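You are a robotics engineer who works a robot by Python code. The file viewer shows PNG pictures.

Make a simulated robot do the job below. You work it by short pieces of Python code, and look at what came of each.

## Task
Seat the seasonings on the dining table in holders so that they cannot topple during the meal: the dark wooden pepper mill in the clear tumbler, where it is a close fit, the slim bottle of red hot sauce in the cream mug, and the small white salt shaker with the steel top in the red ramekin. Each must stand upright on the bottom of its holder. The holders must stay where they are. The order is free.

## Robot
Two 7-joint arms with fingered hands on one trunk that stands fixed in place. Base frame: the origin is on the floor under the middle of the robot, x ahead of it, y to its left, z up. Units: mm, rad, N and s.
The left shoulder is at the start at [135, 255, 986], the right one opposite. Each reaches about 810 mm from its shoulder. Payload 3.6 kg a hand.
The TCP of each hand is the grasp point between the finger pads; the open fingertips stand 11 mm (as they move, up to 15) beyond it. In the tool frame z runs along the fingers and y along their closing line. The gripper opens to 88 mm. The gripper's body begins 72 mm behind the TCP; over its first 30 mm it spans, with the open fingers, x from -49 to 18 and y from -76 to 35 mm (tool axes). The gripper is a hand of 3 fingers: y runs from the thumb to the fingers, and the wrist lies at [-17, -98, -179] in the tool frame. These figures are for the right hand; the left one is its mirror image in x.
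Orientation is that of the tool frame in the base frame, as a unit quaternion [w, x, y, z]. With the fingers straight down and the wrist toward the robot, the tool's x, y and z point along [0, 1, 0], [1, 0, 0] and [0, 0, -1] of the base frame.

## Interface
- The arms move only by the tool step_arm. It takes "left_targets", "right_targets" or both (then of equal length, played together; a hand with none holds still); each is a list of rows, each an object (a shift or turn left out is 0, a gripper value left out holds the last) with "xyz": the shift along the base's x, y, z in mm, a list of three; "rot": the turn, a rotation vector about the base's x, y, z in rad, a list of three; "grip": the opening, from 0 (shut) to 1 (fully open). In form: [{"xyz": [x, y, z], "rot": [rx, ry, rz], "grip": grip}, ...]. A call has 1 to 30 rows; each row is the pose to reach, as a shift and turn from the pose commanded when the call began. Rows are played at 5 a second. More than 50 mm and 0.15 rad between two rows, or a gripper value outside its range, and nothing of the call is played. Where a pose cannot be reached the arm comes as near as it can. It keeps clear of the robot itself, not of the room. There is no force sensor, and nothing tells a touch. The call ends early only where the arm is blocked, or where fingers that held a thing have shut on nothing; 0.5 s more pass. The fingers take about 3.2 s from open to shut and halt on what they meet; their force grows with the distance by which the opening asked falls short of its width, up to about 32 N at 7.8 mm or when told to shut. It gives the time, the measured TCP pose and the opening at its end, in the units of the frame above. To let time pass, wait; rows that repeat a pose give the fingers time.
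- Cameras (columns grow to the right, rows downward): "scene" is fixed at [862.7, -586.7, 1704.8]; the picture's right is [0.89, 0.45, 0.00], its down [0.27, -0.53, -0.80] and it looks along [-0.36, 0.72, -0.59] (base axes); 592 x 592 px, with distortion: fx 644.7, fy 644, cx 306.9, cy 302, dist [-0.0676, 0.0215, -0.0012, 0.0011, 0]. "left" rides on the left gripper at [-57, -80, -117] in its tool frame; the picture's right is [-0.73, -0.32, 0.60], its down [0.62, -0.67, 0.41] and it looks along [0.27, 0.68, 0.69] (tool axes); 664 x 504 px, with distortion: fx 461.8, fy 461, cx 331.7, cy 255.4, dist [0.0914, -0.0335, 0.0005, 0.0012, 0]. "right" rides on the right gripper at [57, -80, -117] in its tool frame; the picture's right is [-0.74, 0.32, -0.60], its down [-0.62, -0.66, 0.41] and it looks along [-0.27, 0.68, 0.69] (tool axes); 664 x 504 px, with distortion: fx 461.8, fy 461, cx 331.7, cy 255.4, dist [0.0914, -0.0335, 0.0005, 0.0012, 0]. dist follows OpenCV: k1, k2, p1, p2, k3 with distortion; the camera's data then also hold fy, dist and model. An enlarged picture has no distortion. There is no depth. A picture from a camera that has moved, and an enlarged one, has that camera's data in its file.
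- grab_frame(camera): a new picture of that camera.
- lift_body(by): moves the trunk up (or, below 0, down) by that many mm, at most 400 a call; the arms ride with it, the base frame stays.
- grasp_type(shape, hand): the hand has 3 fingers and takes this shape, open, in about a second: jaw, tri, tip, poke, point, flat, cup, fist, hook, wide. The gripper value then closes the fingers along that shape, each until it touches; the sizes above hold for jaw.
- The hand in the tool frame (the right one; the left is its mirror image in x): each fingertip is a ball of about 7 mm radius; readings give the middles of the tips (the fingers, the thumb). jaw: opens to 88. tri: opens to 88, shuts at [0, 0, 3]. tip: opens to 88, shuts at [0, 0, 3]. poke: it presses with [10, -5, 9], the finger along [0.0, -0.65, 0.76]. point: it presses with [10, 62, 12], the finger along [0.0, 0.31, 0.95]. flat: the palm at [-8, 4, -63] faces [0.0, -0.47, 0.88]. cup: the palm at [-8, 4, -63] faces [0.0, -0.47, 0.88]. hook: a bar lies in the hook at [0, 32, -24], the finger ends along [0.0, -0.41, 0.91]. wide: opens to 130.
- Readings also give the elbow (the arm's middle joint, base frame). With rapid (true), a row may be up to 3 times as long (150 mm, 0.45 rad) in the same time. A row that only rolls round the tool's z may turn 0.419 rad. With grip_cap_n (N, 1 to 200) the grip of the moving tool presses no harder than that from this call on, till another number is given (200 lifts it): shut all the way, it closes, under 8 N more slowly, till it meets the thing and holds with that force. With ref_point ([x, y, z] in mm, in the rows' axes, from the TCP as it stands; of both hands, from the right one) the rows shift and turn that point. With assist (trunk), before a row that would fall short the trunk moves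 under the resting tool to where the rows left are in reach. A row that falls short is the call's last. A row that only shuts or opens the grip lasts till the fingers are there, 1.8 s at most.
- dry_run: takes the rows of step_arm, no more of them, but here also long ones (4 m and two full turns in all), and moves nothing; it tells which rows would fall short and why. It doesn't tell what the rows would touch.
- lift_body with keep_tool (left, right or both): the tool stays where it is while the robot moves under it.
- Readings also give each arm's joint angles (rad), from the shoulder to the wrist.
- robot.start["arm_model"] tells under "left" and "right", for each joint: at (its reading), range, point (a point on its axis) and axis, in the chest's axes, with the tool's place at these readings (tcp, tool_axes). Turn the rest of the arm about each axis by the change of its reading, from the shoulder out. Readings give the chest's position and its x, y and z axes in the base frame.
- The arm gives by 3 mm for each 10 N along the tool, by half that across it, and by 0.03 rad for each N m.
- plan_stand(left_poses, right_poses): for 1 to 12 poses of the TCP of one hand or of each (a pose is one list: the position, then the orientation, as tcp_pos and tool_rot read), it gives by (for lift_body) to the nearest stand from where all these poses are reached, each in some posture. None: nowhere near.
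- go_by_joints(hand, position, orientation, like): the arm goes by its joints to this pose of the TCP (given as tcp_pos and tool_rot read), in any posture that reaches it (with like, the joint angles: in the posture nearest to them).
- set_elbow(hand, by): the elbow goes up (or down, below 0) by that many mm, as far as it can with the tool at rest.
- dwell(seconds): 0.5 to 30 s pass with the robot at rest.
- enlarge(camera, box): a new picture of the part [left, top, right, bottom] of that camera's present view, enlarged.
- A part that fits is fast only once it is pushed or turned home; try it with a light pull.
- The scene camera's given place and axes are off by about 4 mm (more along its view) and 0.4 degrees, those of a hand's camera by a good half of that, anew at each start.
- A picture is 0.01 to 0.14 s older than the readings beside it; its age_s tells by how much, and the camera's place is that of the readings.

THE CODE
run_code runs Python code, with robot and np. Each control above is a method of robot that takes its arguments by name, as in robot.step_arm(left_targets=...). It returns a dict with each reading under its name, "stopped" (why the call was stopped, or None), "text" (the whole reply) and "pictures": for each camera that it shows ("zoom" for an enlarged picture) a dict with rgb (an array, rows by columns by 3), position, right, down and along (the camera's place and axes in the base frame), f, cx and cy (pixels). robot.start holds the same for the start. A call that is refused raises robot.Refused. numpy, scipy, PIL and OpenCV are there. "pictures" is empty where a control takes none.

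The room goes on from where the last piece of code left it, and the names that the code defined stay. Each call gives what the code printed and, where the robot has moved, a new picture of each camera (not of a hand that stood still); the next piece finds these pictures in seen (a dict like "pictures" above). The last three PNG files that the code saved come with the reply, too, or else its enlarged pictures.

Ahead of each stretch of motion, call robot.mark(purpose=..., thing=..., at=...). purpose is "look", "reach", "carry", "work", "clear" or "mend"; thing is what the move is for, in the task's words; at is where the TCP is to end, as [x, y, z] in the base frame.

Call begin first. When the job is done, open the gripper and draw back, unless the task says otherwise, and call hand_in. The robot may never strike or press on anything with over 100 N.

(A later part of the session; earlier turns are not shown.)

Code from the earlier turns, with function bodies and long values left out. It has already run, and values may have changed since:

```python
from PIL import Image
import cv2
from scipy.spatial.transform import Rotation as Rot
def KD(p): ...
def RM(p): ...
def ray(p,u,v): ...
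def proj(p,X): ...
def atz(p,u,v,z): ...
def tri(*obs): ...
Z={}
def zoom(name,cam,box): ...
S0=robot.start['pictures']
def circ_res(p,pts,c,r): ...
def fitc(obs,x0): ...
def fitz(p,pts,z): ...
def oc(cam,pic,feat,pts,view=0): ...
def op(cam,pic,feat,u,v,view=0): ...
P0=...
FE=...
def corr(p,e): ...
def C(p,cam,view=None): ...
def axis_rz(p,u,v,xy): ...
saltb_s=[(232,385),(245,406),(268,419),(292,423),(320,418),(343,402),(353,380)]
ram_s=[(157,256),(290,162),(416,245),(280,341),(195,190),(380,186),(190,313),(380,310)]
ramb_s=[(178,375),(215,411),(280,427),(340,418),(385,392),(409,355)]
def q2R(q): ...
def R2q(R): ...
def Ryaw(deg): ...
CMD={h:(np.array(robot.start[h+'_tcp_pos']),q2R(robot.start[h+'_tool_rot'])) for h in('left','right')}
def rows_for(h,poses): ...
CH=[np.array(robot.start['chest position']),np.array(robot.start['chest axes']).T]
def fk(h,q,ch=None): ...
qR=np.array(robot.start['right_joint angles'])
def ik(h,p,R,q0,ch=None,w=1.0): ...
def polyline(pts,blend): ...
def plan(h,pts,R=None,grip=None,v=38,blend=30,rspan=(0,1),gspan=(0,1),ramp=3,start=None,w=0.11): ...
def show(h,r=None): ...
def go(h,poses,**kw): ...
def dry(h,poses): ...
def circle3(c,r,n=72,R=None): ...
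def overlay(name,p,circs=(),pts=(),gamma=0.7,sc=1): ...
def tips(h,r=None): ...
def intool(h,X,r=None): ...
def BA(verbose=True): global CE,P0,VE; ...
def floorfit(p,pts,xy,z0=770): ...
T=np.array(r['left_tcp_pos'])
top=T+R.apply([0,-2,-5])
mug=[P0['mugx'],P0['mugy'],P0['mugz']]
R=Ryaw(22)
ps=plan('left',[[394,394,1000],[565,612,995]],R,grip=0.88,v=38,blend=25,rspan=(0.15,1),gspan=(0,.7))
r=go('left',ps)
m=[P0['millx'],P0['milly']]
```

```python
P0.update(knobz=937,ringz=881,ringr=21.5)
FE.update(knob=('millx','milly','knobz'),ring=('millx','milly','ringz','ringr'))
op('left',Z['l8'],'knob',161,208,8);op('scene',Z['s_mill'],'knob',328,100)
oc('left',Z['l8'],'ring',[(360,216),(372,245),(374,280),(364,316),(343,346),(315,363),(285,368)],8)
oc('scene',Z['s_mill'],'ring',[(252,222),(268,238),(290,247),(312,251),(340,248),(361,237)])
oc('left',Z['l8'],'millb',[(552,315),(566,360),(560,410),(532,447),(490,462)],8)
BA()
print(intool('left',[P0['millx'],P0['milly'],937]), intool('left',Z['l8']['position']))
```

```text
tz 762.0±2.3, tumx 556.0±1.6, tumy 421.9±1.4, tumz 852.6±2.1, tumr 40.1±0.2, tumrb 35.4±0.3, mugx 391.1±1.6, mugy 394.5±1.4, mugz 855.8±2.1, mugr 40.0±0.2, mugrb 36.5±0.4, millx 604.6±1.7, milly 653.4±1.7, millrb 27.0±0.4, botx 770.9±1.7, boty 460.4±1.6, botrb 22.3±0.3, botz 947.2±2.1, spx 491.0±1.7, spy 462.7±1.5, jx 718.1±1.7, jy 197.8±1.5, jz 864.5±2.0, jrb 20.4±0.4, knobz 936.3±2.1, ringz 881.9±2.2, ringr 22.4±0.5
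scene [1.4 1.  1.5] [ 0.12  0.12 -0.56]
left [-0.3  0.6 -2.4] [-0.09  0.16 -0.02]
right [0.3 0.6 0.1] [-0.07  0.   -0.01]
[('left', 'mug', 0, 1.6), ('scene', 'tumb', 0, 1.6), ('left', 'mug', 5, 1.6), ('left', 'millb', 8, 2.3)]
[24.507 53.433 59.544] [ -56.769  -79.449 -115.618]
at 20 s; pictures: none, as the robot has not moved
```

```python
robot.mark(purpose='reach',thing='dark wooden pepper mill',at=[606,654.5,908])
r=go('left',plan('left',[[606,654.5,970],[606,654.5,908]],v=24,blend=14,ramp=2))
zoom('l9','left',[230,215,610,504]);zoom('s9','scene',[385,215,505,335])
m=[P0['millx'],P0['milly']]
overlay('a',C(Z['l9'],'left'),[(m+[P0['tz']+3],27.2),(m+[881.9],22.2),(m+[916],23.5)],[m+[936.3]]+list(tips('left')))
overlay('b',C(Z['s9'],'scene'),[(m+[P0['tz']+3],27.2),(m+[881.9],22.2),(m+[916],23.5)],[m+[936.3]]+list(tips('left')))
print(intool('left',m+[936.3]), intool('left',Z['l9']['position']))
```

```text
t 21.9 stopped None | tcp [605.2, 654.2, 909.8] cmd [606.  654.5 908. ] roterr deg [0.35 0.32 0.02]
 gap 77.3 tips [[-10.8, 45.6, 3.9], [10.3, 46.1, 4.2], [-0.8, -46.9, 1.8]] q [-0.815, 1.827, 1.335, 1.138, 1.452, -1.166, 0.209] chest [119.4, 1.3, 990.4]
["left joints allow a turn about the tool's z of: [0.698, -1.745]"]
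[ -0.34   -0.993 -26.501] [ -57.817  -80.803 -115.725]
at 22 s; pictures: scene, left, a.png, b.png
```

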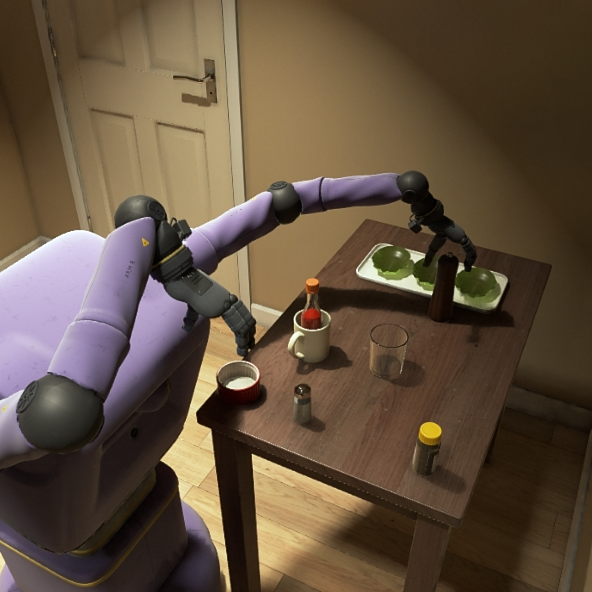

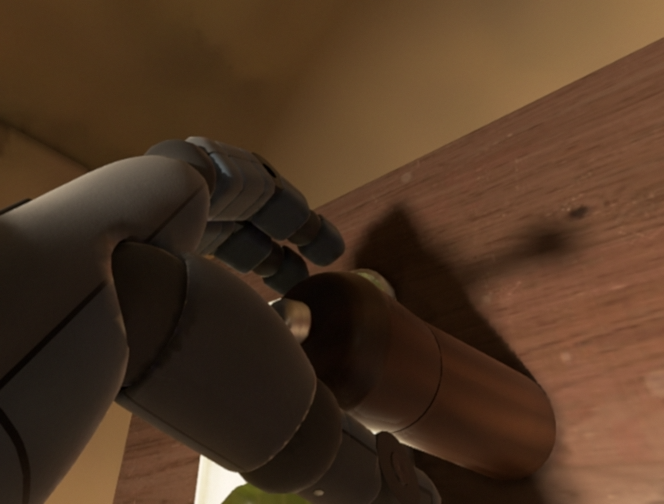

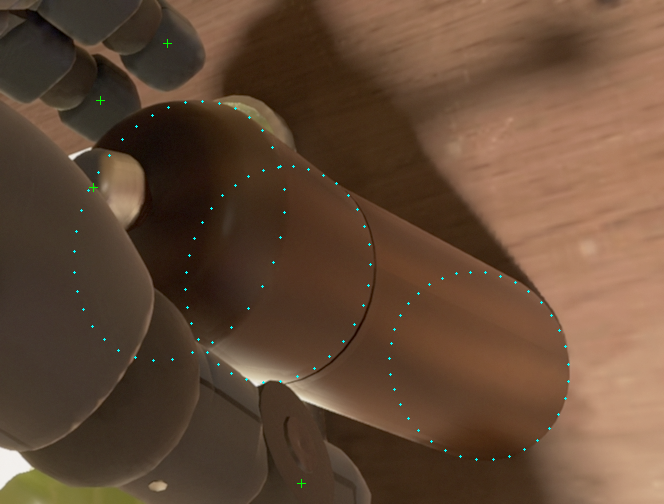

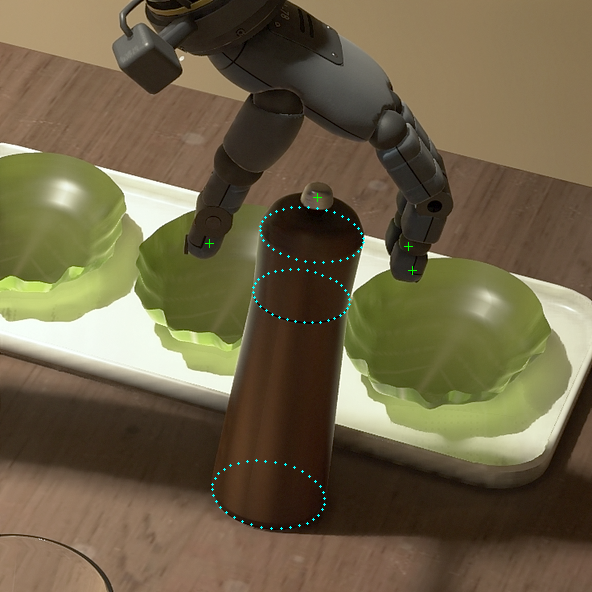

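```python
r=go('left',[(CMD['left'][0],CMD['left'][1],0.0)],grip_cap_n=22)
zoom('l10','left',[230,215,610,504]);zoom('s10','scene',[385,215,505,335])
overlay('a',C(Z['l10'],'left'),[(m+[P0['tz']+3],27.2),(m+[881.9],22.2),(m+[916],23.5)],[m+[936.3]]+list(tips('left')))
overlay('b',C(Z['s10'],'scene'),[(m+[P0['tz']+3],27.2),(m+[881.9],22.2),(m+[916],23.5)],[m+[936.3]]+list(tips('left')))
```

```text
t 24.8 stopped None | tcp [604.4, 653.5, 909.0] cmd [606.  654.5 908. ] roterr deg [0.19 0.29 0.02]
 gap 36.3 tips [[-10.6, 26.3, 2.9], [10.1, 26.1, 3.2], [0.4, -28.5, 2.6]] q [-0.815, 1.831, 1.337, 1.134, 1.454, -1.168, 0.208] chest [120.7, 0.7, 989.8]
["left joints allow a turn about the tool's z of: [0.698, -1.745]"]
at 25 s; pictures: scene, left, a.png, b.png
```

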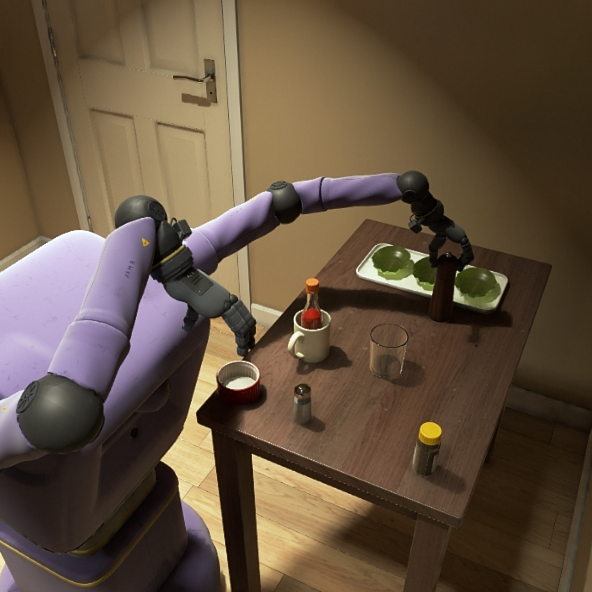

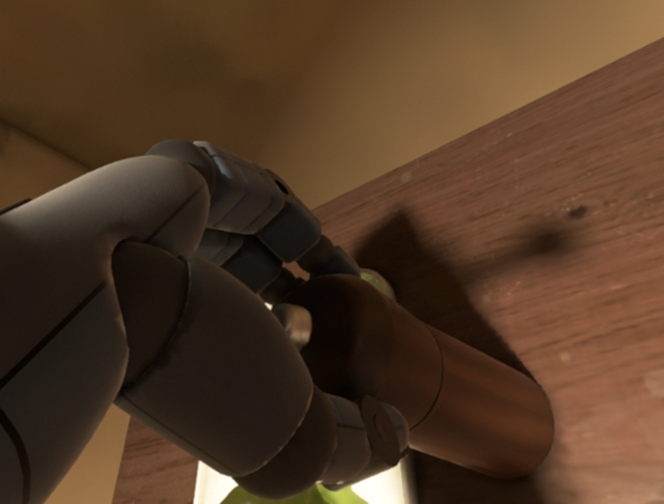

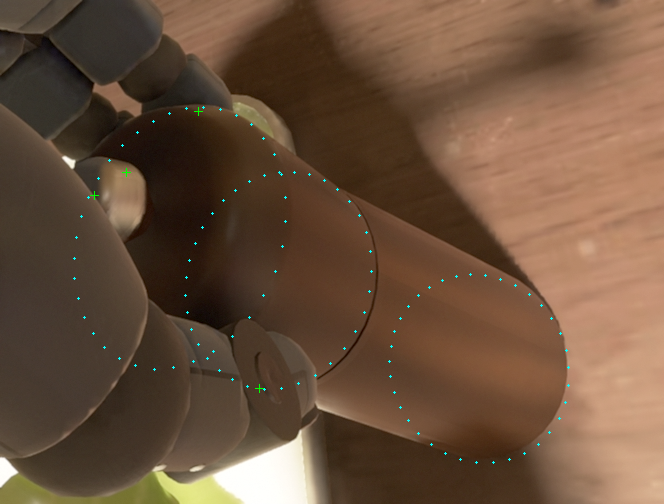

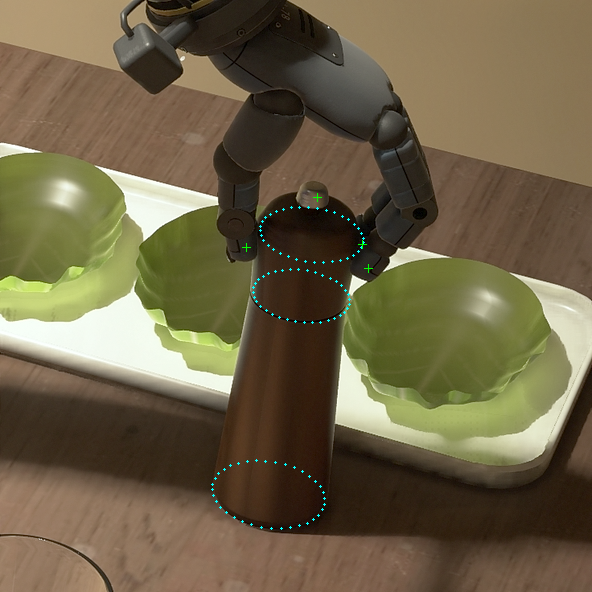

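```python
robot.mark(purpose='carry',thing='dark wooden pepper mill',at=[558,423,919])
r=go('left',plan('left',[[606,654.5,965],[582,540,1030],[558,423.5,1018]],Ryaw(12),v=30,blend=40,ramp=3,rspan=(0.15,1)))
zoom('l11','left',[400,304,664,504]);zoom('s11','scene',[325,235,475,385])
R=q2R(r['left_tool_rot']);T=np.array(r['left_tcp_pos'])
ring=T+R.apply([0,-1.2,27.3]);bot=ring-[0,0,116.9]
tum=[P0['tumx'],P0['tumy'],P0['tumz']]
overlay('a',C(Z['l11'],'left'),[(ring,22.2),(bot,27.2),(tum,40.1)])
overlay('b',C(Z['s11'],'scene'),[(ring,22.2),(bot,27.2),(tum,40.1)])
print(bot,tum)
```

```text
t 27.8 stopped None | tcp [556.2, 422.9, 1018.0] cmd [ 558.   423.5 1018. ] roterr deg [ 0.23  0.11 -0.07]
 gap 36.2 tips [[-10.6, 26.3, 2.9], [10.1, 26.1, 3.2], [0.4, -28.5, 2.6]] q [-0.543, 1.885, 1.415, 1.812, 1.47, -1.56, 0.724] chest [120.9, 1.1, 991.0]
["left joints allow a turn about the tool's z of: [1.92, -1.745]"]
[554.975 422.763 873.801] [np.float64(555.9838137697569), np.float64(421.8675690348394), np.float64(852.5642716594126)]
at 28 s; pictures: scene, left, a.png, b.png
```

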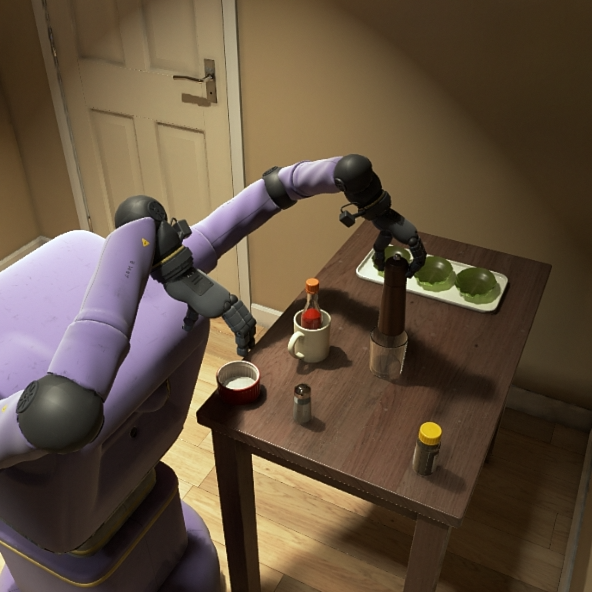

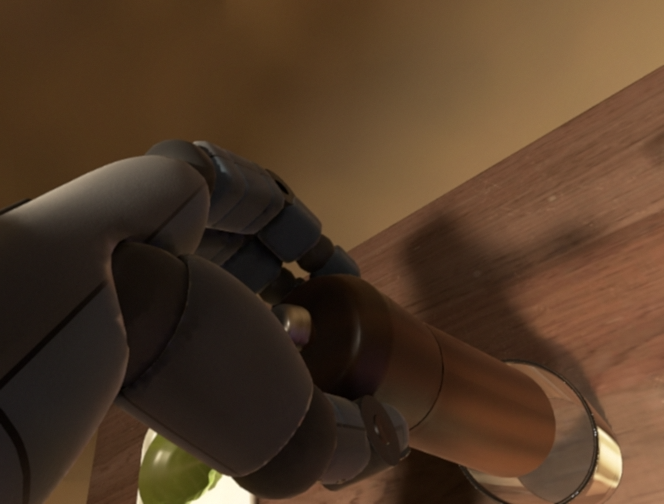

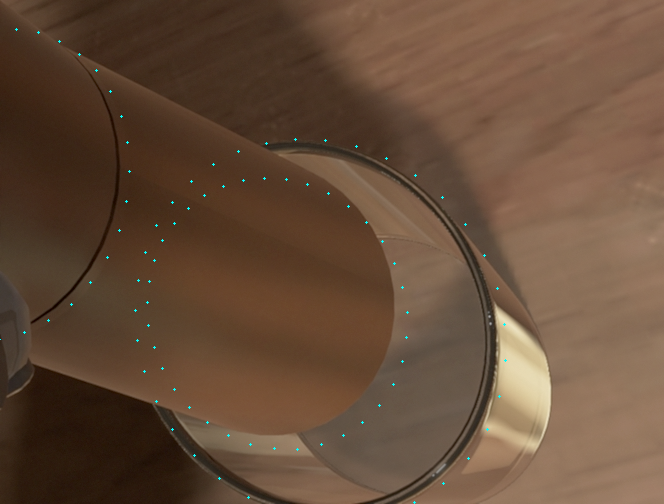

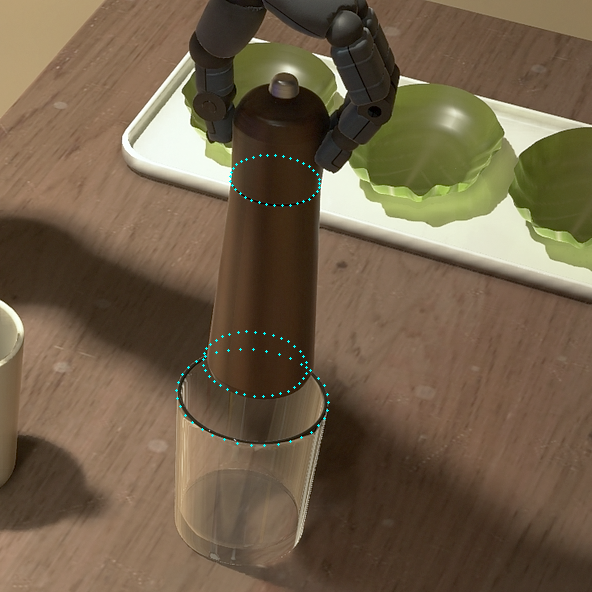

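```python
zoom('s11b','scene',[341,272,441,372])
overlay('b',C(Z['s11b'],'scene'),gamma=0.55,sc=1.5)
overlay('a',C(Z['l11'],'left'),gamma=0.7,sc=1.5)
```

```text
at 28 s; pictures: b.png, a.png
```

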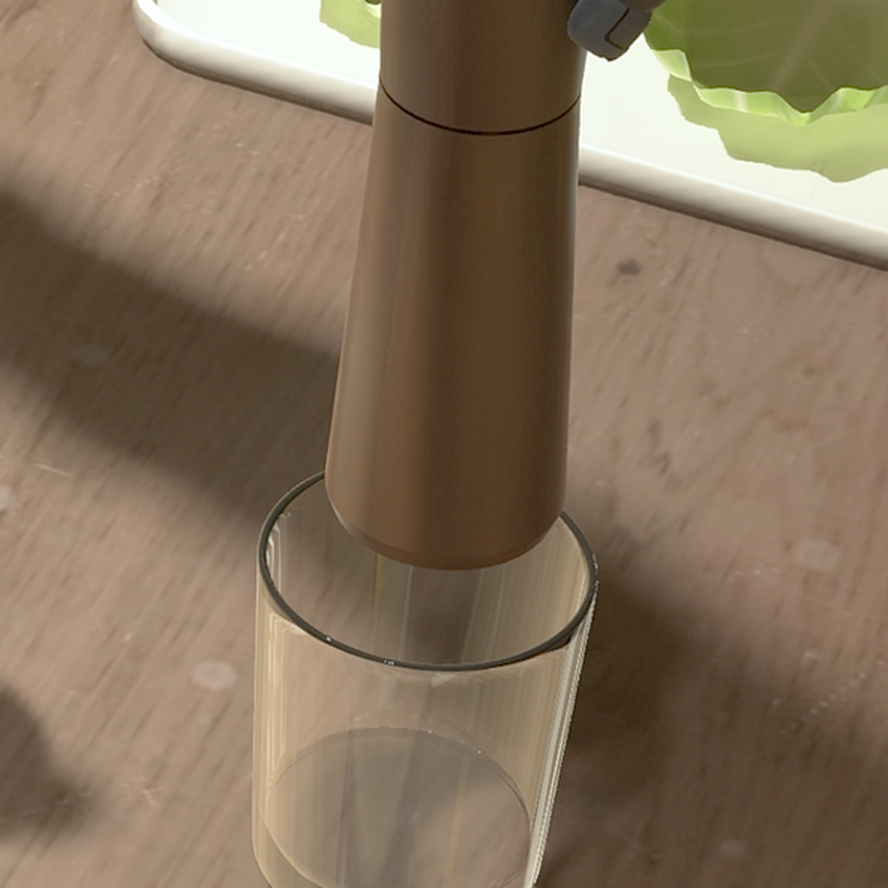

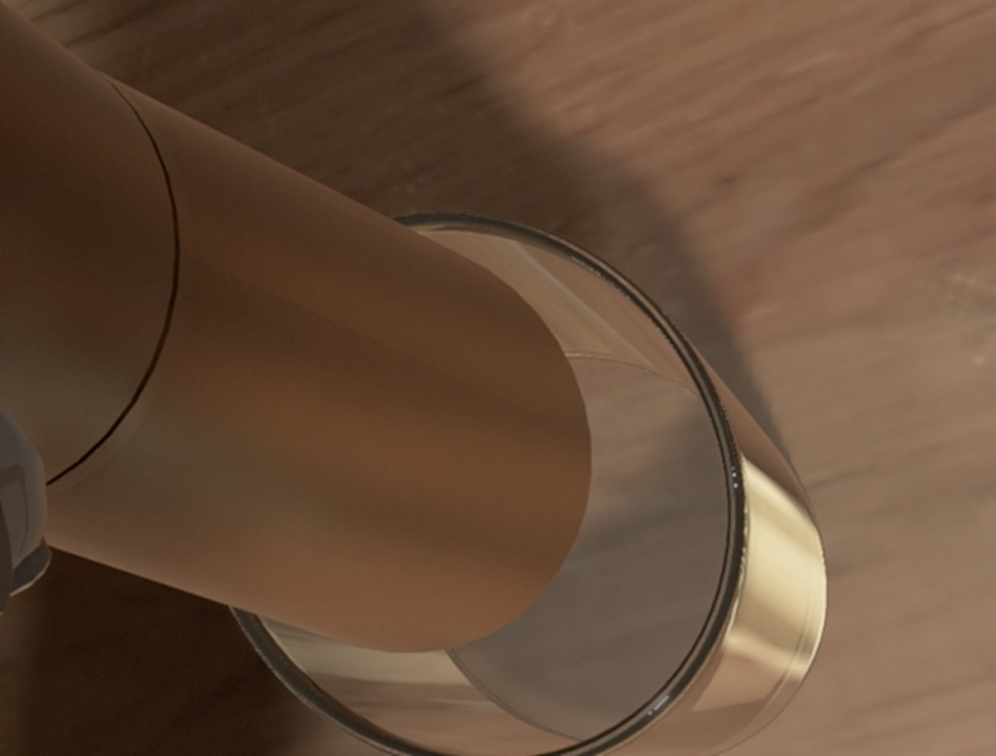

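```python
def us(pts,sc=1.5): return [((u+.5)/sc-.5,(v+.5)/sc-.5) for u,v in pts]
P0.update(hx=557,hy=423,hz=874,hr=27.5,gx=556,gy=423,gz=990)
FE.update(hb=('hx','hy','hz','hr'),hg=('gx','gy','gz','ringr'))
oc('scene',Z['s11b'],'hb',us([(325,485),(335,515),(365,546),(410,565),(450,570),(495,565),(535,546),(560,515)]))
oc('left',Z['l11'],'hb',us([(500,280),(545,325),(578,385),(592,460),(580,535),(545,592),(495,633),(440,651),(380,650)]),11)
oc('scene',Z['s11b'],'hg',us([(382,88),(405,110),(440,127),(485,134),(530,129),(560,116),(579,99)]))
oc('left',Z['l11'],'hg',us([(120,90),(155,143),(174,205),(177,270),(163,343),(135,400),(95,450),(52,481)]),11)
oc('left',Z['l11'],'tum',us([(395,217),(450,212),(530,226),(610,264),(680,331),(727,415),(747,510),(735,605),(695,682),(620,748),(231,607),(275,676),(345,732)]),11)
oc('scene',Z['s11b'],'tum',us([(322,470),(275,505),(257,555),(275,603),(330,645),(400,667),(470,671),(540,653),(585,615),(598,570),(580,527)]))
BA()
txy=[P0['tumx'],P0['tumy']]
print('floor',floorfit(C(Z['l11'],'left',11),us([(570,356),(620,360),(680,385),(448,652),(480,690),(530,723),(580,739)]),txy))
print(floorfit(C(Z['l5_tum'],'left',5),[(400,208),(350,232),(312,275),(290,335),(540,290),(530,370),(490,425),(440,457),(390,466)],txy))
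print(floorfit(C(Z['s_tum'],'scene'),[(190,365),(215,330),(270,313),(330,329),(362,370),(200,400),(235,426),(280,433),(330,422)],txy))
```

```text
tz 761.8±2.2, tumx 555.7±1.6, tumy 422.1±1.4, tumz 852.7±2.0, tumr 40.0±0.1, tumrb 35.4±0.3, mugx 390.9±1.6, mugy 394.7±1.4, mugz 855.7±2.0, mugr 40.0±0.2, mugrb 36.5±0.4, millx 604.4±1.7, milly 653.6±1.6, millrb 27.0±0.4, botx 770.8±1.7, boty 460.6±1.5, botrb 22.3±0.3, botz 947.0±2.0, spx 490.8±1.7, spy 462.9±1.5, jx 718.0±1.7, jy 198.0±1.5, jz 864.4±2.0, jrb 20.4±0.4, knobz 936.2±2.1, ringz 881.8±2.2, ringr 22.4±0.4, hx 557.7±1.6, hy 422.8±1.5, hz 873.2±2.0, hr 27.3±0.3, gx 555.3±1.5, gy 423.3±1.5, gz 990.7±1.9
scene [1.7 0.9 1.5] [ 0.12  0.11 -0.54]
left [-0.2  0.7 -2.7] [-0.1   0.16 -0.02]
right [ 0.2  0.6 -0. ] [-0.07 -0.01 -0.01]
[('left', 'mug', 0, 1.6), ('scene', 'tumb', 0, 1.8), ('left', 'mug', 5, 1.6), ('left', 'millb', 8, 2.3)]
floor (array([777.3,  32.5]), np.float64(0.3))
(array([772.7,  33.3]), np.float64(0.6))
(array([772.4,  32.4]), np.float64(1.5))
at 28 s; pictures: none, as the robot has not moved
```

```python
robot.mark(purpose='carry',thing='dark wooden pepper mill',at=[558.5,422.6,919.5])
R=Rot.from_euler('y',1.0,degrees=True)*Ryaw(12)
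zoom('l11c','left',[230,215,610,504])
ps=plan('left',[[558.5,422.6,1000],[558.5,422.6,928]],R,v=18,blend=5,ramp=2,rspan=(0,.4))+[(np.array([558.5,422.6,z]),R) for z in(923,919.5)]
r=go('left',ps)
zoom('l12','left',[230,215,610,504]);zoom('s12','scene',[331,270,451,390])
tum=txy+[P0['tumz']]
overlay('c',C(Z['l11c'],'left'))
overlay('a',C(Z['l12'],'left'),[(tum,40.1)])
overlay('b',C(Z['s12'],'scene'),[(txy+[892.5],22.2),(tum,40.1)],[txy+[947]],gamma=.6,sc=1.5)
```

```text
t 30.2 stopped None | tcp [558.0, 422.0, 922.6] cmd [558.5 422.6 919.5] roterr deg [ 0.2   0.16 -0.14]
 gap 36.2 tips [[-10.6, 26.3, 2.9], [10.1, 26.1, 3.2], [0.4, -28.5, 2.6]] q [-0.707, 1.773, 1.342, 1.97, 1.339, -1.388, 0.81] chest [121.0, 1.8, 990.8]
["left joints allow a turn about the tool's z of: [2.793, -2.443]"]
at 30 s; pictures: scene, left, c.png, a.png, b.png
```

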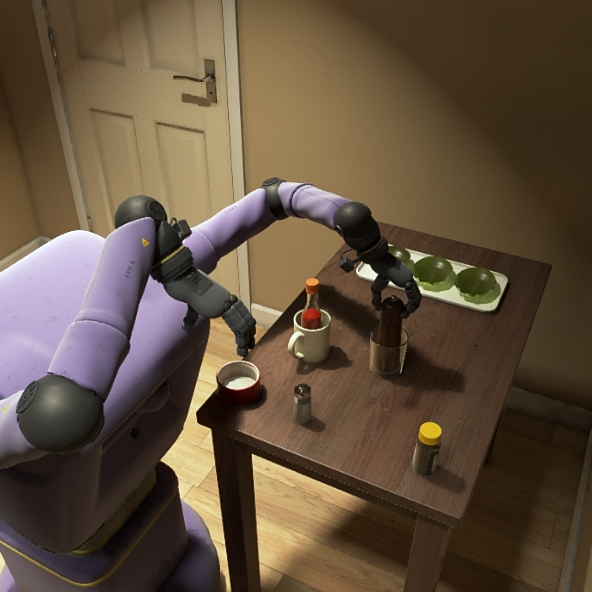

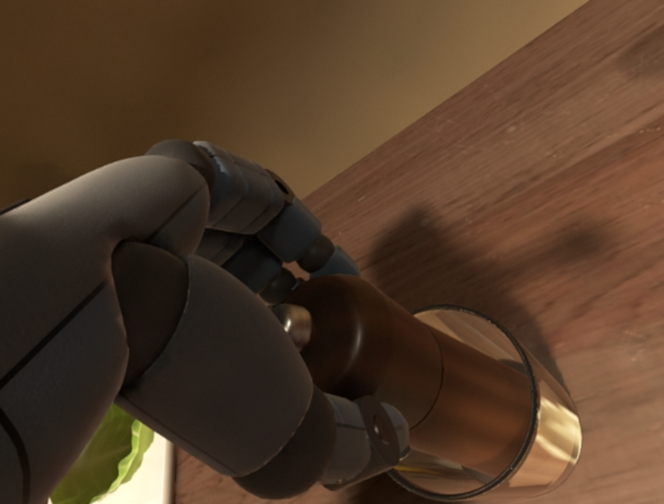

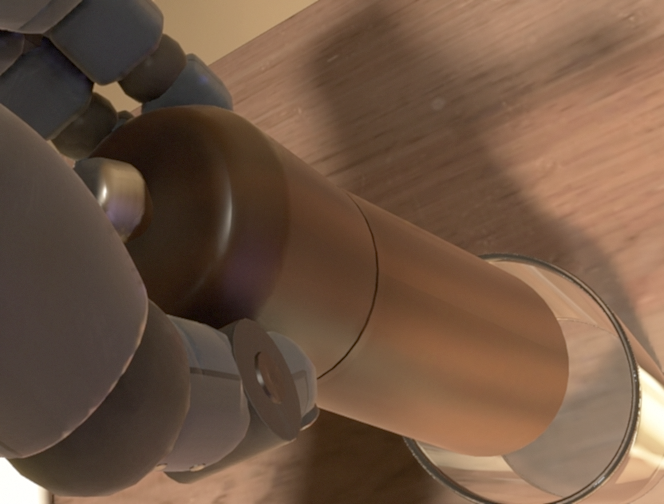

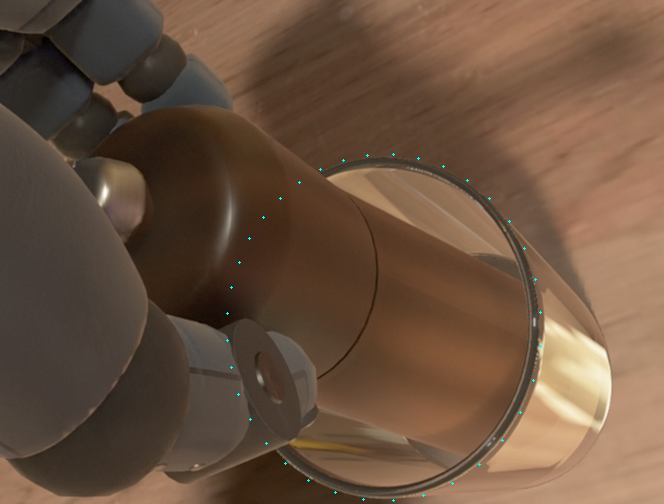

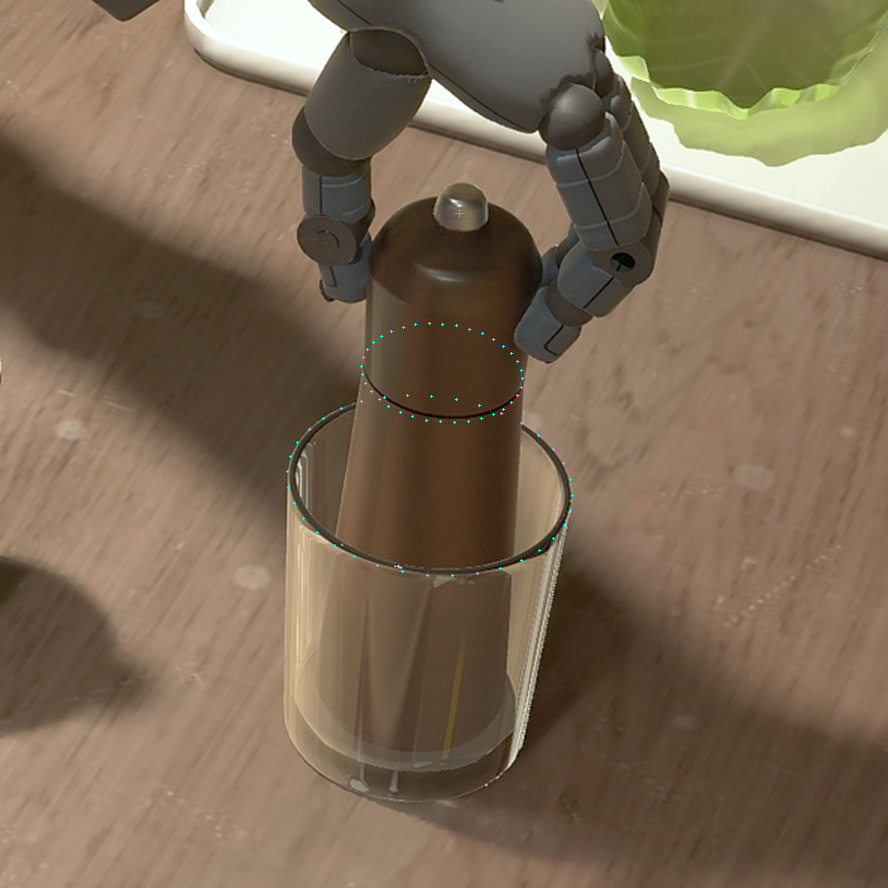

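```python
robot.mark(purpose='clear',thing='dark wooden pepper mill',at=[440,490,1060])
r=go('left',[(CMD['left'][0],CMD['left'][1],0.85)])
r=go('left',plan('left',[[559,422.6,1015],[440,490,1060]],Ryaw(0),v=34,blend=30,ramp=3,rspan=(0.3,1)))
zoom('s13','scene',[331,270,451,390])
overlay('b',C(Z['s13'],'scene'),[(txy+[893.5],22.2),(tum,40.1)],[txy+[948]],gamma=.6,sc=1.5)
sc=C(S0['scene'],'scene')
for u,v in[(210,325),(203,360),(192,400),(185,425)]:
    o,d=ray(sc,u,v);print([(o+d*(y-o[1])/d[1]).round() for y in(50,100,150)])
p=C(Z['s_salt'],'scene');print('salt',fitz(p,saltb_s,P0['tz']+1))
p=C(Z['s_ram'],'scene');print('ram',fitz(p,ramb_s,P0['tz']+1),[fitz(p,ram_s,z) for z in(805,807.5,810)])
for yaw in(75,90,105):
    R=Ryaw(yaw)
    ps=plan('right',[[462,165,900]],R)+[([463,209,875],R),([463,209,835],R),([463,209,905],R),([390,212,905],R),([314,214,905],R),([314,214,840],R),([314,214,900],R),([400,100,1000],R)]
    print(yaw,len(ps));dry('right',ps)
    q=qR.copy()
    for i,t in enumerate(ps):
        q,e=ik('right',np.array(t[0]),t[1],q)
        if i>=len(ps)-8:print(np.round(t[0]),q.round(2),round(e,1),fk('right',q)[2][3].round())
```

```text
t 32.0 stopped None | tcp [559.1, 421.9, 921.5] cmd [558.5 422.6 919.5] roterr deg [ 0.2   0.16 -0.14]
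 gap 77.4 tips [[-10.1, 45.0, 3.2], [10.8, 45.0, 2.8], [-0.1, -46.2, 2.6]] q [-0.707, 1.773, 1.34, 1.972, 1.337, -1.386, 0.812] chest [120.9, 1.7, 990.8]
["left joints allow a turn about the tool's z of: [2.793, -2.443]"]
t 34.2 stopped None | tcp [440.8, 489.4, 1060.6] cmd [ 440.  490. 1060.] roterr deg [ 0.08 -0.24  0.16]
 gap 77.1 tips [[-10.1, 45.0, 3.2], [10.8, 45.0, 2.8], [-0.1, -46.2, 2.6]] q [-0.293, 1.62, 1.501, 1.838, 1.648, -1.808, 0.326] chest [120.5, 1.9, 990.8]
["left joints allow a turn about the tool's z of: [1.396, -0.698]"]
[array([ 380.,   50., 1079.]), array([ 342.,  100., 1029.]), array([304., 150., 980.])]
[array([359.,  50., 997.]), array([319., 100., 941.]), array([279., 150., 886.])]
[array([324.,  50., 888.]), array([281., 100., 824.]), array([238., 150., 760.])]
[array([298.,  50., 811.]), array([254., 100., 741.]), array([209., 150., 671.])]
salt (array([461.7, 209.6,  20.5]), np.float64(0.1))
ram (array([312. , 215.2,  42.1]), np.float64(0.1)) [(array([311. , 217.2,  45. ]), np.float64(1.0)), (array([312.6, 214.9,  44.9]), np.float64(1.0)), (array([314.1, 212.7,  44.7]), np.float64(0.9))]
75 22
every row is in reach
[463 209 875] [ 1.96 -0.17 -1.43  1.44  1.43 -1.09  0.34] 0.0 [ 437. -176. 1014.]
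[463 209 835] [ 1.87 -0.16 -1.47  1.46  1.34 -1.06  0.36] 0.0 [ 439. -178.  987.]
[463 209 905] [ 1.99 -0.18 -1.38  1.41  1.46 -1.14  0.32] 0.0 [ 435. -173. 1027.]
[390 212 905] [ 2.03 -0.19 -1.38  1.63  1.38 -1.17  0.59] 0.0 [ 432. -168. 1036.]
[314 214 905] [ 2.12 -0.26 -1.4   1.8   1.35 -1.17  0.86] 0.0 [ 420. -149. 1062.]
[314 214 840] [ 1.95 -0.26 -1.51  1.84  1.16 -1.16  0.9 ] 0.0 [ 428. -146. 1009.]
[314 214 900] [ 2.05 -0.27 -1.37  1.8   1.3  -1.23  0.84] 0.0 [ 424. -146. 1041.]
[ 400  100 1000] [ 2.11  0.11 -1.15  1.84  1.61 -1.36  0.51] 0.0 [ 437. -263. 1070.]
90 25
every row is in reach
[463 209 875] [ 1.91 -0.19 -1.38  1.33  1.59 -1.11 -0.05] 0.0 [ 436. -170. 1002.]
[463 209 835] [ 1.84 -0.17 -1.44  1.36  1.54 -1.05 -0.05] 0.0 [ 438. -173.  980.]
[463 209 905] [ 1.97 -0.19 -1.36  1.3   1.65 -1.14 -0.06] 0.0 [ 434. -168. 1022.]
[390 212 905] [ 1.99 -0.19 -1.36  1.55  1.55 -1.12  0.21] 0.0 [ 434. -168. 1027.]
[314 214 905] [ 2.05 -0.24 -1.38  1.74  1.48 -1.11  0.49] 0.0 [ 426. -154. 1044.]
[314 214 840] [ 1.9  -0.24 -1.48  1.79  1.31 -1.07  0.53] 0.0 [ 432. -154.  997.]
[314 214 900] [ 2.04 -0.24 -1.38  1.75  1.46 -1.11  0.49] 0.0 [ 427. -154. 1039.]
[ 400  100 1000] [ 2.07  0.1  -1.13  1.76  1.75 -1.34  0.19] 0.0 [ 440. -260. 1059.]
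105 27
every row is in reach
[463 209 875] [ 1.91 -0.23 -1.37  1.19  1.8  -1.17 -0.45] 0.0 [ 432. -157. 1002.]
[463 209 835] [ 1.84 -0.22 -1.43  1.21  1.75 -1.11 -0.46] 0.0 [ 434. -160.  979.]
[463 209 905] [ 1.97 -0.24 -1.35  1.15  1.85 -1.2  -0.45] 0.0 [ 430. -154. 1021.]
[390 212 905] [ 1.96 -0.22 -1.34  1.44  1.73 -1.15 -0.17] 0.0 [ 432. -160. 1019.]
[314 214 905] [ 2.01 -0.25 -1.35  1.65  1.65 -1.1   0.11] 0.0 [ 427. -151. 1031.]
[314 214 840] [ 1.9  -0.24 -1.49  1.7   1.53 -1.    0.13] 0.0 [ 432. -154.  997.]
[314 214 900] [ 2.   -0.25 -1.36  1.66  1.64 -1.09  0.11] 0.0 [ 428. -152. 1028.]
[ 400  100 1000] [ 2.05  0.07 -1.13  1.66  1.9  -1.36 -0.14] 0.0 [ 441. -251. 1054.]
at 34 s; pictures: scene, left, b.png
```

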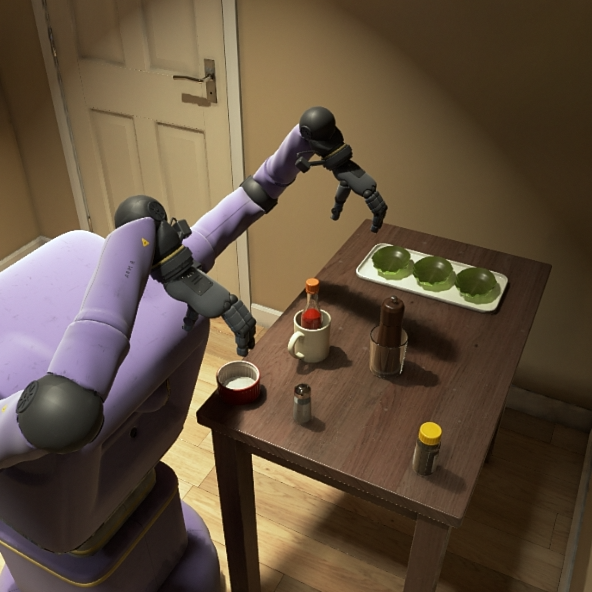

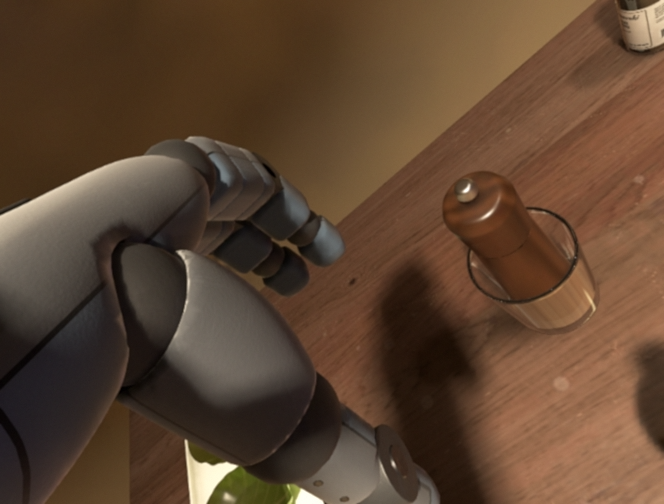

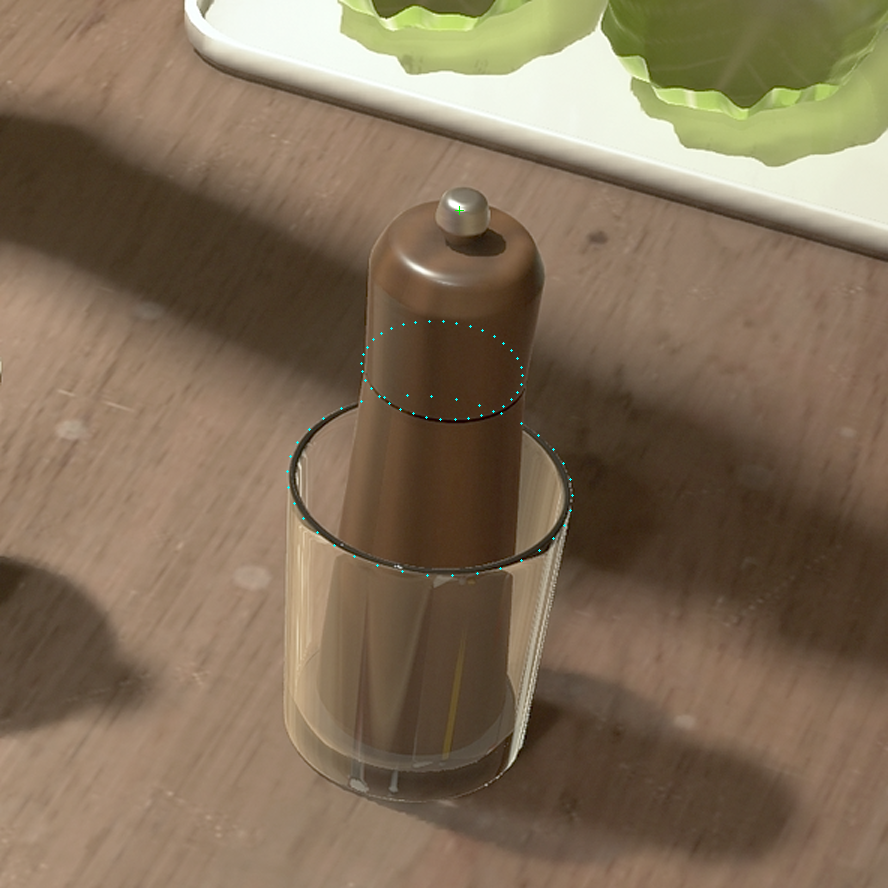

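```python
zoom('sch','scene',[0,190,340,530])
p=C(Z['sch'],'scene')
im=(255*(p['rgb']/255.)**.6).astype(np.uint8).copy();im=cv2.resize(im,None,fx=1.6,fy=1.6,interpolation=cv2.INTER_CUBIC)
def line(a,b,col):
    uv=proj(p,[a,b])*1.6;cv2.line(im,tuple(int(x) for x in uv[0]),tuple(int(x) for x in uv[1]),col,1)
ch=lambda x:CH[0]+CH[1]@np.array(x,float)
line(ch([16,-255,0]),ch([16,255,0]),(0,255,0))
for x,col in((60,(255,255,0)),(110,(255,0,0))):
    for a,b in(([x,-170,60],[x,170,60]),([x,170,60],[x,170,-120]),([x,170,-120],[x,-170,-120]),([x,-170,-120],[x,-170,60])):line(ch(a),ch(b),col)
Image.fromarray(im).save('a.png')
```

```text
at 34 s; pictures: a.png
```

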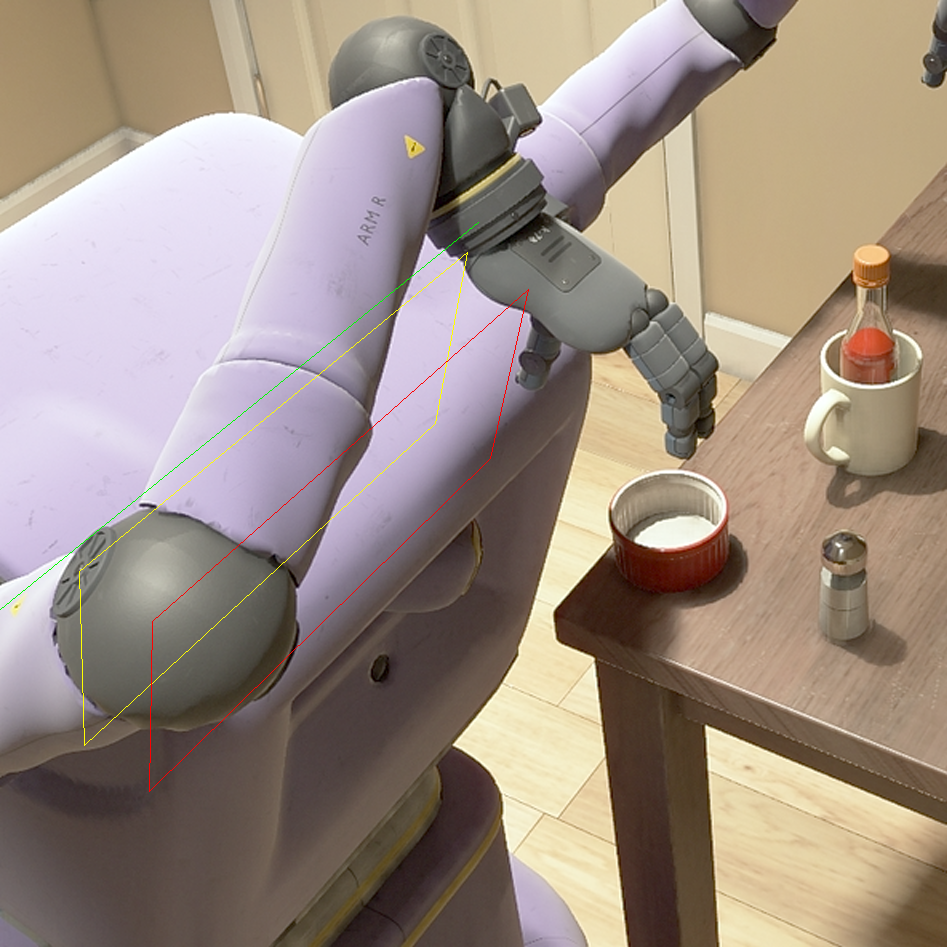

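```python
def aty(p,u,v,y):
    o,d=ray(p,u,v);return (o+d*(y-o[1])/d[1]).round()
print('hole',aty(p,379/1.6,668/1.6,0),'dome',aty(p,440/1.6,570/1.6,0))
for w in(80,100,120,140,160):
    print(w,'ridge',aty(p,580/1.6,365/1.6,w),aty(p,280/1.6,680/1.6,-w),' recess',aty(p,570/1.6,425/1.6,w),aty(p,293/1.6,712/1.6,-w),' low',aty(p,515/1.6,660/1.6,w),aty(p,272/1.6,900/1.6,-w))
for yaw in(60,75,90,105,120,135):
    R=Ryaw(yaw);T=np.array([312.5,215,842])
    print(yaw,'cam',(T+R.apply([57,-80,-117])).round(),'wrist',(T+R.apply([-17,-98,-179])).round(),'body',(T+R.apply([18,-76,-72])).round())
for yaw in(120,135):
    R=Ryaw(yaw)
    ps=[([462,165,900],Ryaw(85)),([462,209,835],Ryaw(85)),([462,209,905],Ryaw(85)),([390,212,905],Ryaw((85+yaw)/2)),([312,215,905],R),([312,215,838],R),([312,215,900],R),([420,120,1000],Ryaw(90))]
    dry('right',ps)
```

```text
hole [214.   0. 797.] dome [286.   0. 922.]
80 ridge [ 349.   80. 1052.] [214. -80. 865.]  recess [ 336.   80. 1000.] [218. -80. 837.]  low [263.  80. 751.] [141. -80. 590.]
100 ridge [ 334.  100. 1032.] [ 240. -100.  898.]  recess [321. 100. 979.] [ 244. -100.  871.]  low [245. 100. 723.] [ 169. -100.  634.]
120 ridge [ 318.  120. 1013.] [ 266. -120.  931.]  recess [305. 120. 958.] [ 269. -120.  906.]  low [227. 120. 694.] [ 198. -120.  678.]
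140 ridge [303. 140. 993.] [ 291. -140.  964.]  recess [289. 140. 937.] [ 295. -140.  940.]  low [209. 140. 665.] [ 227. -140.  722.]
160 ridge [287. 160. 974.] [ 317. -160.  998.]  recess [273. 160. 915.] [ 320. -160.  974.]  low [191. 160. 637.] [ 255. -160.  766.]
60 cam [223. 174. 959.] wrist [ 278.  122. 1021.] body [259. 158. 914.]
75 cam [237. 152. 959.] wrist [ 304.  116. 1021.] body [275. 146. 914.]
90 cam [255. 135. 959.] wrist [ 330.  117. 1021.] body [294. 139. 914.]
105 cam [278. 123. 959.] wrist [ 354.  125. 1021.] body [315. 137. 914.]
120 cam [303. 117. 959.] wrist [ 376.  139. 1021.] body [335. 140. 914.]
135 cam [329. 118. 959.] wrist [ 394.  158. 1021.] body [354. 149. 914.]
every row is in reach
every row is in reach
at 34 s; pictures: scene
```

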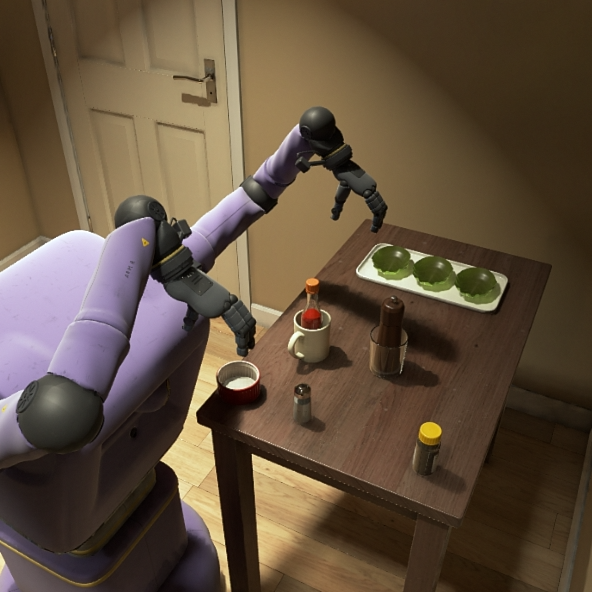

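```python
for yaw in(90,120,150):
    R=Ryaw(yaw)
    base=[([462,165,900],Ryaw(85)),([462,209,835],Ryaw(85)),([462,209,900],Ryaw(85)),([390,212,900],Ryaw((85+yaw)/2))]
    print(yaw,'x sweep rows 5..: 340,320,300,280,260,240,220,200')
    dry('right',base+[([x,215,860],R) for x in(340,320,300,280,260,240,220,200)])
    print('  y sweep rows 5..: 215,190,165,140,115,90')
    dry('right',base+[([312,y,860],R) for y in(215,190,165,140,115,90)])
    print('  stand',robot.plan_stand(right_poses=[[312,215,840]+R2q(R),[312,215,895]+R2q(R)])['text'])
for yaw in(-90,-120,-150):
    R=Ryaw(yaw)
    print('left',yaw)
    dry('left',[([470,300,1020],Ryaw(-50)),([462,209,900],Ryaw(-90)),([462,209,835],Ryaw(-90)),([462,209,900],Ryaw(-90)),([390,212,900],Ryaw((yaw-90)/2)),([312,215,895],R),([312,215,840],R)])
    print('  stand',robot.plan_stand(left_poses=[[312,215,840]+R2q(R),[312,215,895]+R2q(R)])['text'])
```

```text
90 x sweep rows 5..: 340,320,300,280,260,240,220,200
right hand would fall short: row 9, 10, 11, 12 (row 9: the arm would meet the robot's body; short by 9.0 mm and 0.0 rad; the last pose is in reach with the trunk moved by 300.0 mm; with assist the robot looks for a place from which the rows are in reach)
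  y sweep rows 5..: 215,190,165,140,115,90
right hand would fall short: row 10 (row 10: the arm would meet the robot's body; short by 18.0 mm and 0.0 rad; the last pose is in reach with the trunk moved by -50.0 mm; with assist the robot looks for a place from which the rows are in reach)
  stand by: 0.0
120 x sweep rows 5..: 340,320,300,280,260,240,220,200
right hand would fall short: row 11, 12 (row 11: the arm would meet the robot's body; short by 7.0 mm and 0.0 rad; the last pose is in reach with the trunk moved by 200.0 mm; with assist the robot looks for a place from which the rows are in reach)
  y sweep rows 5..: 215,190,165,140,115,90
every row is in reach
  stand by: 0.0
150 x sweep rows 5..: 340,320,300,280,260,240,220,200
right hand would fall short: row 10, 11, 12 (row 10: joint 2 at its end (1 is at the shoulder); short by 4.0 mm and 0.0 rad; the last pose is in reach with the trunk moved by 150.0 mm; with assist the robot looks for a place from which the rows are in reach)
  y sweep rows 5..: 215,190,165,140,115,90
every row is in reach
  stand by: 0.0
left -90
left hand would fall short: row 6, 7 (row 6: joint 4 at its end (1 is at the shoulder); short by 24.0 mm and 0.0 rad; the last pose is in reach with the trunk moved by 100.0 mm; with assist the robot looks for a place from which the rows are in reach)
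  stand by: 100.0
left -120
every row is in reach
  stand by: 0.0
left -150
every row is in reach
  stand by: 0.0
at 34 s; pictures: scene
```

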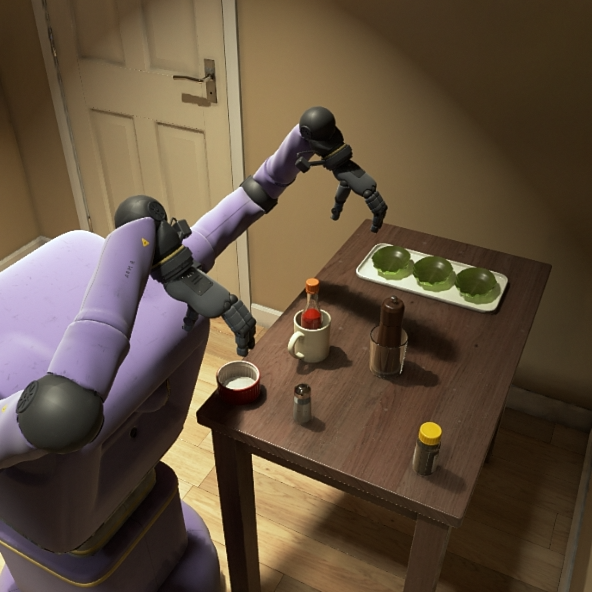

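```python
robot.mark(purpose='reach',thing='small white salt shaker with the steel top',at=[462,210,835])
r=go('right',plan('right',[[457,178,888]],Ryaw(90),grip=0.7,v=38,w=0.125))
zoom('r14','right',[120,240,380,438]);zoom('s14','scene',[245,325,365,445])
s=[461.7,209.6]
cs=[(s+[P0['tz']+1],20.5),(s+[828],16.7),(s+[838.5],16.7)]
overlay('a',C(Z['r14'],'right'),cs,[s+[849]]+list(tips('right')),sc=1.5)
overlay('b',C(Z['s14'],'scene'),cs,[s+[849]]+list(tips('right')))
print(intool('right',Z['r14']['position']))
```

```text
t 38.1 stopped None | tcp [455.4, 175.9, 889.6] cmd [457. 178. 888.] roterr deg [-0.11  0.34 -0.  ]
 gap 63.4 tips [[10.1, 38.7, 4.0], [-10.1, 38.4, 4.4], [-0.3, -39.0, 3.1]] q [2.019, -0.056, -1.454, 1.506, 1.702, -1.044, 0.01] chest [120.7, 2.1, 991.1]
["right joints allow a turn about the tool's z of: [1.745, -1.047]"]
[  56.904  -79.135 -117.003]
at 38 s; pictures: scene, right, a.png, b.png
```

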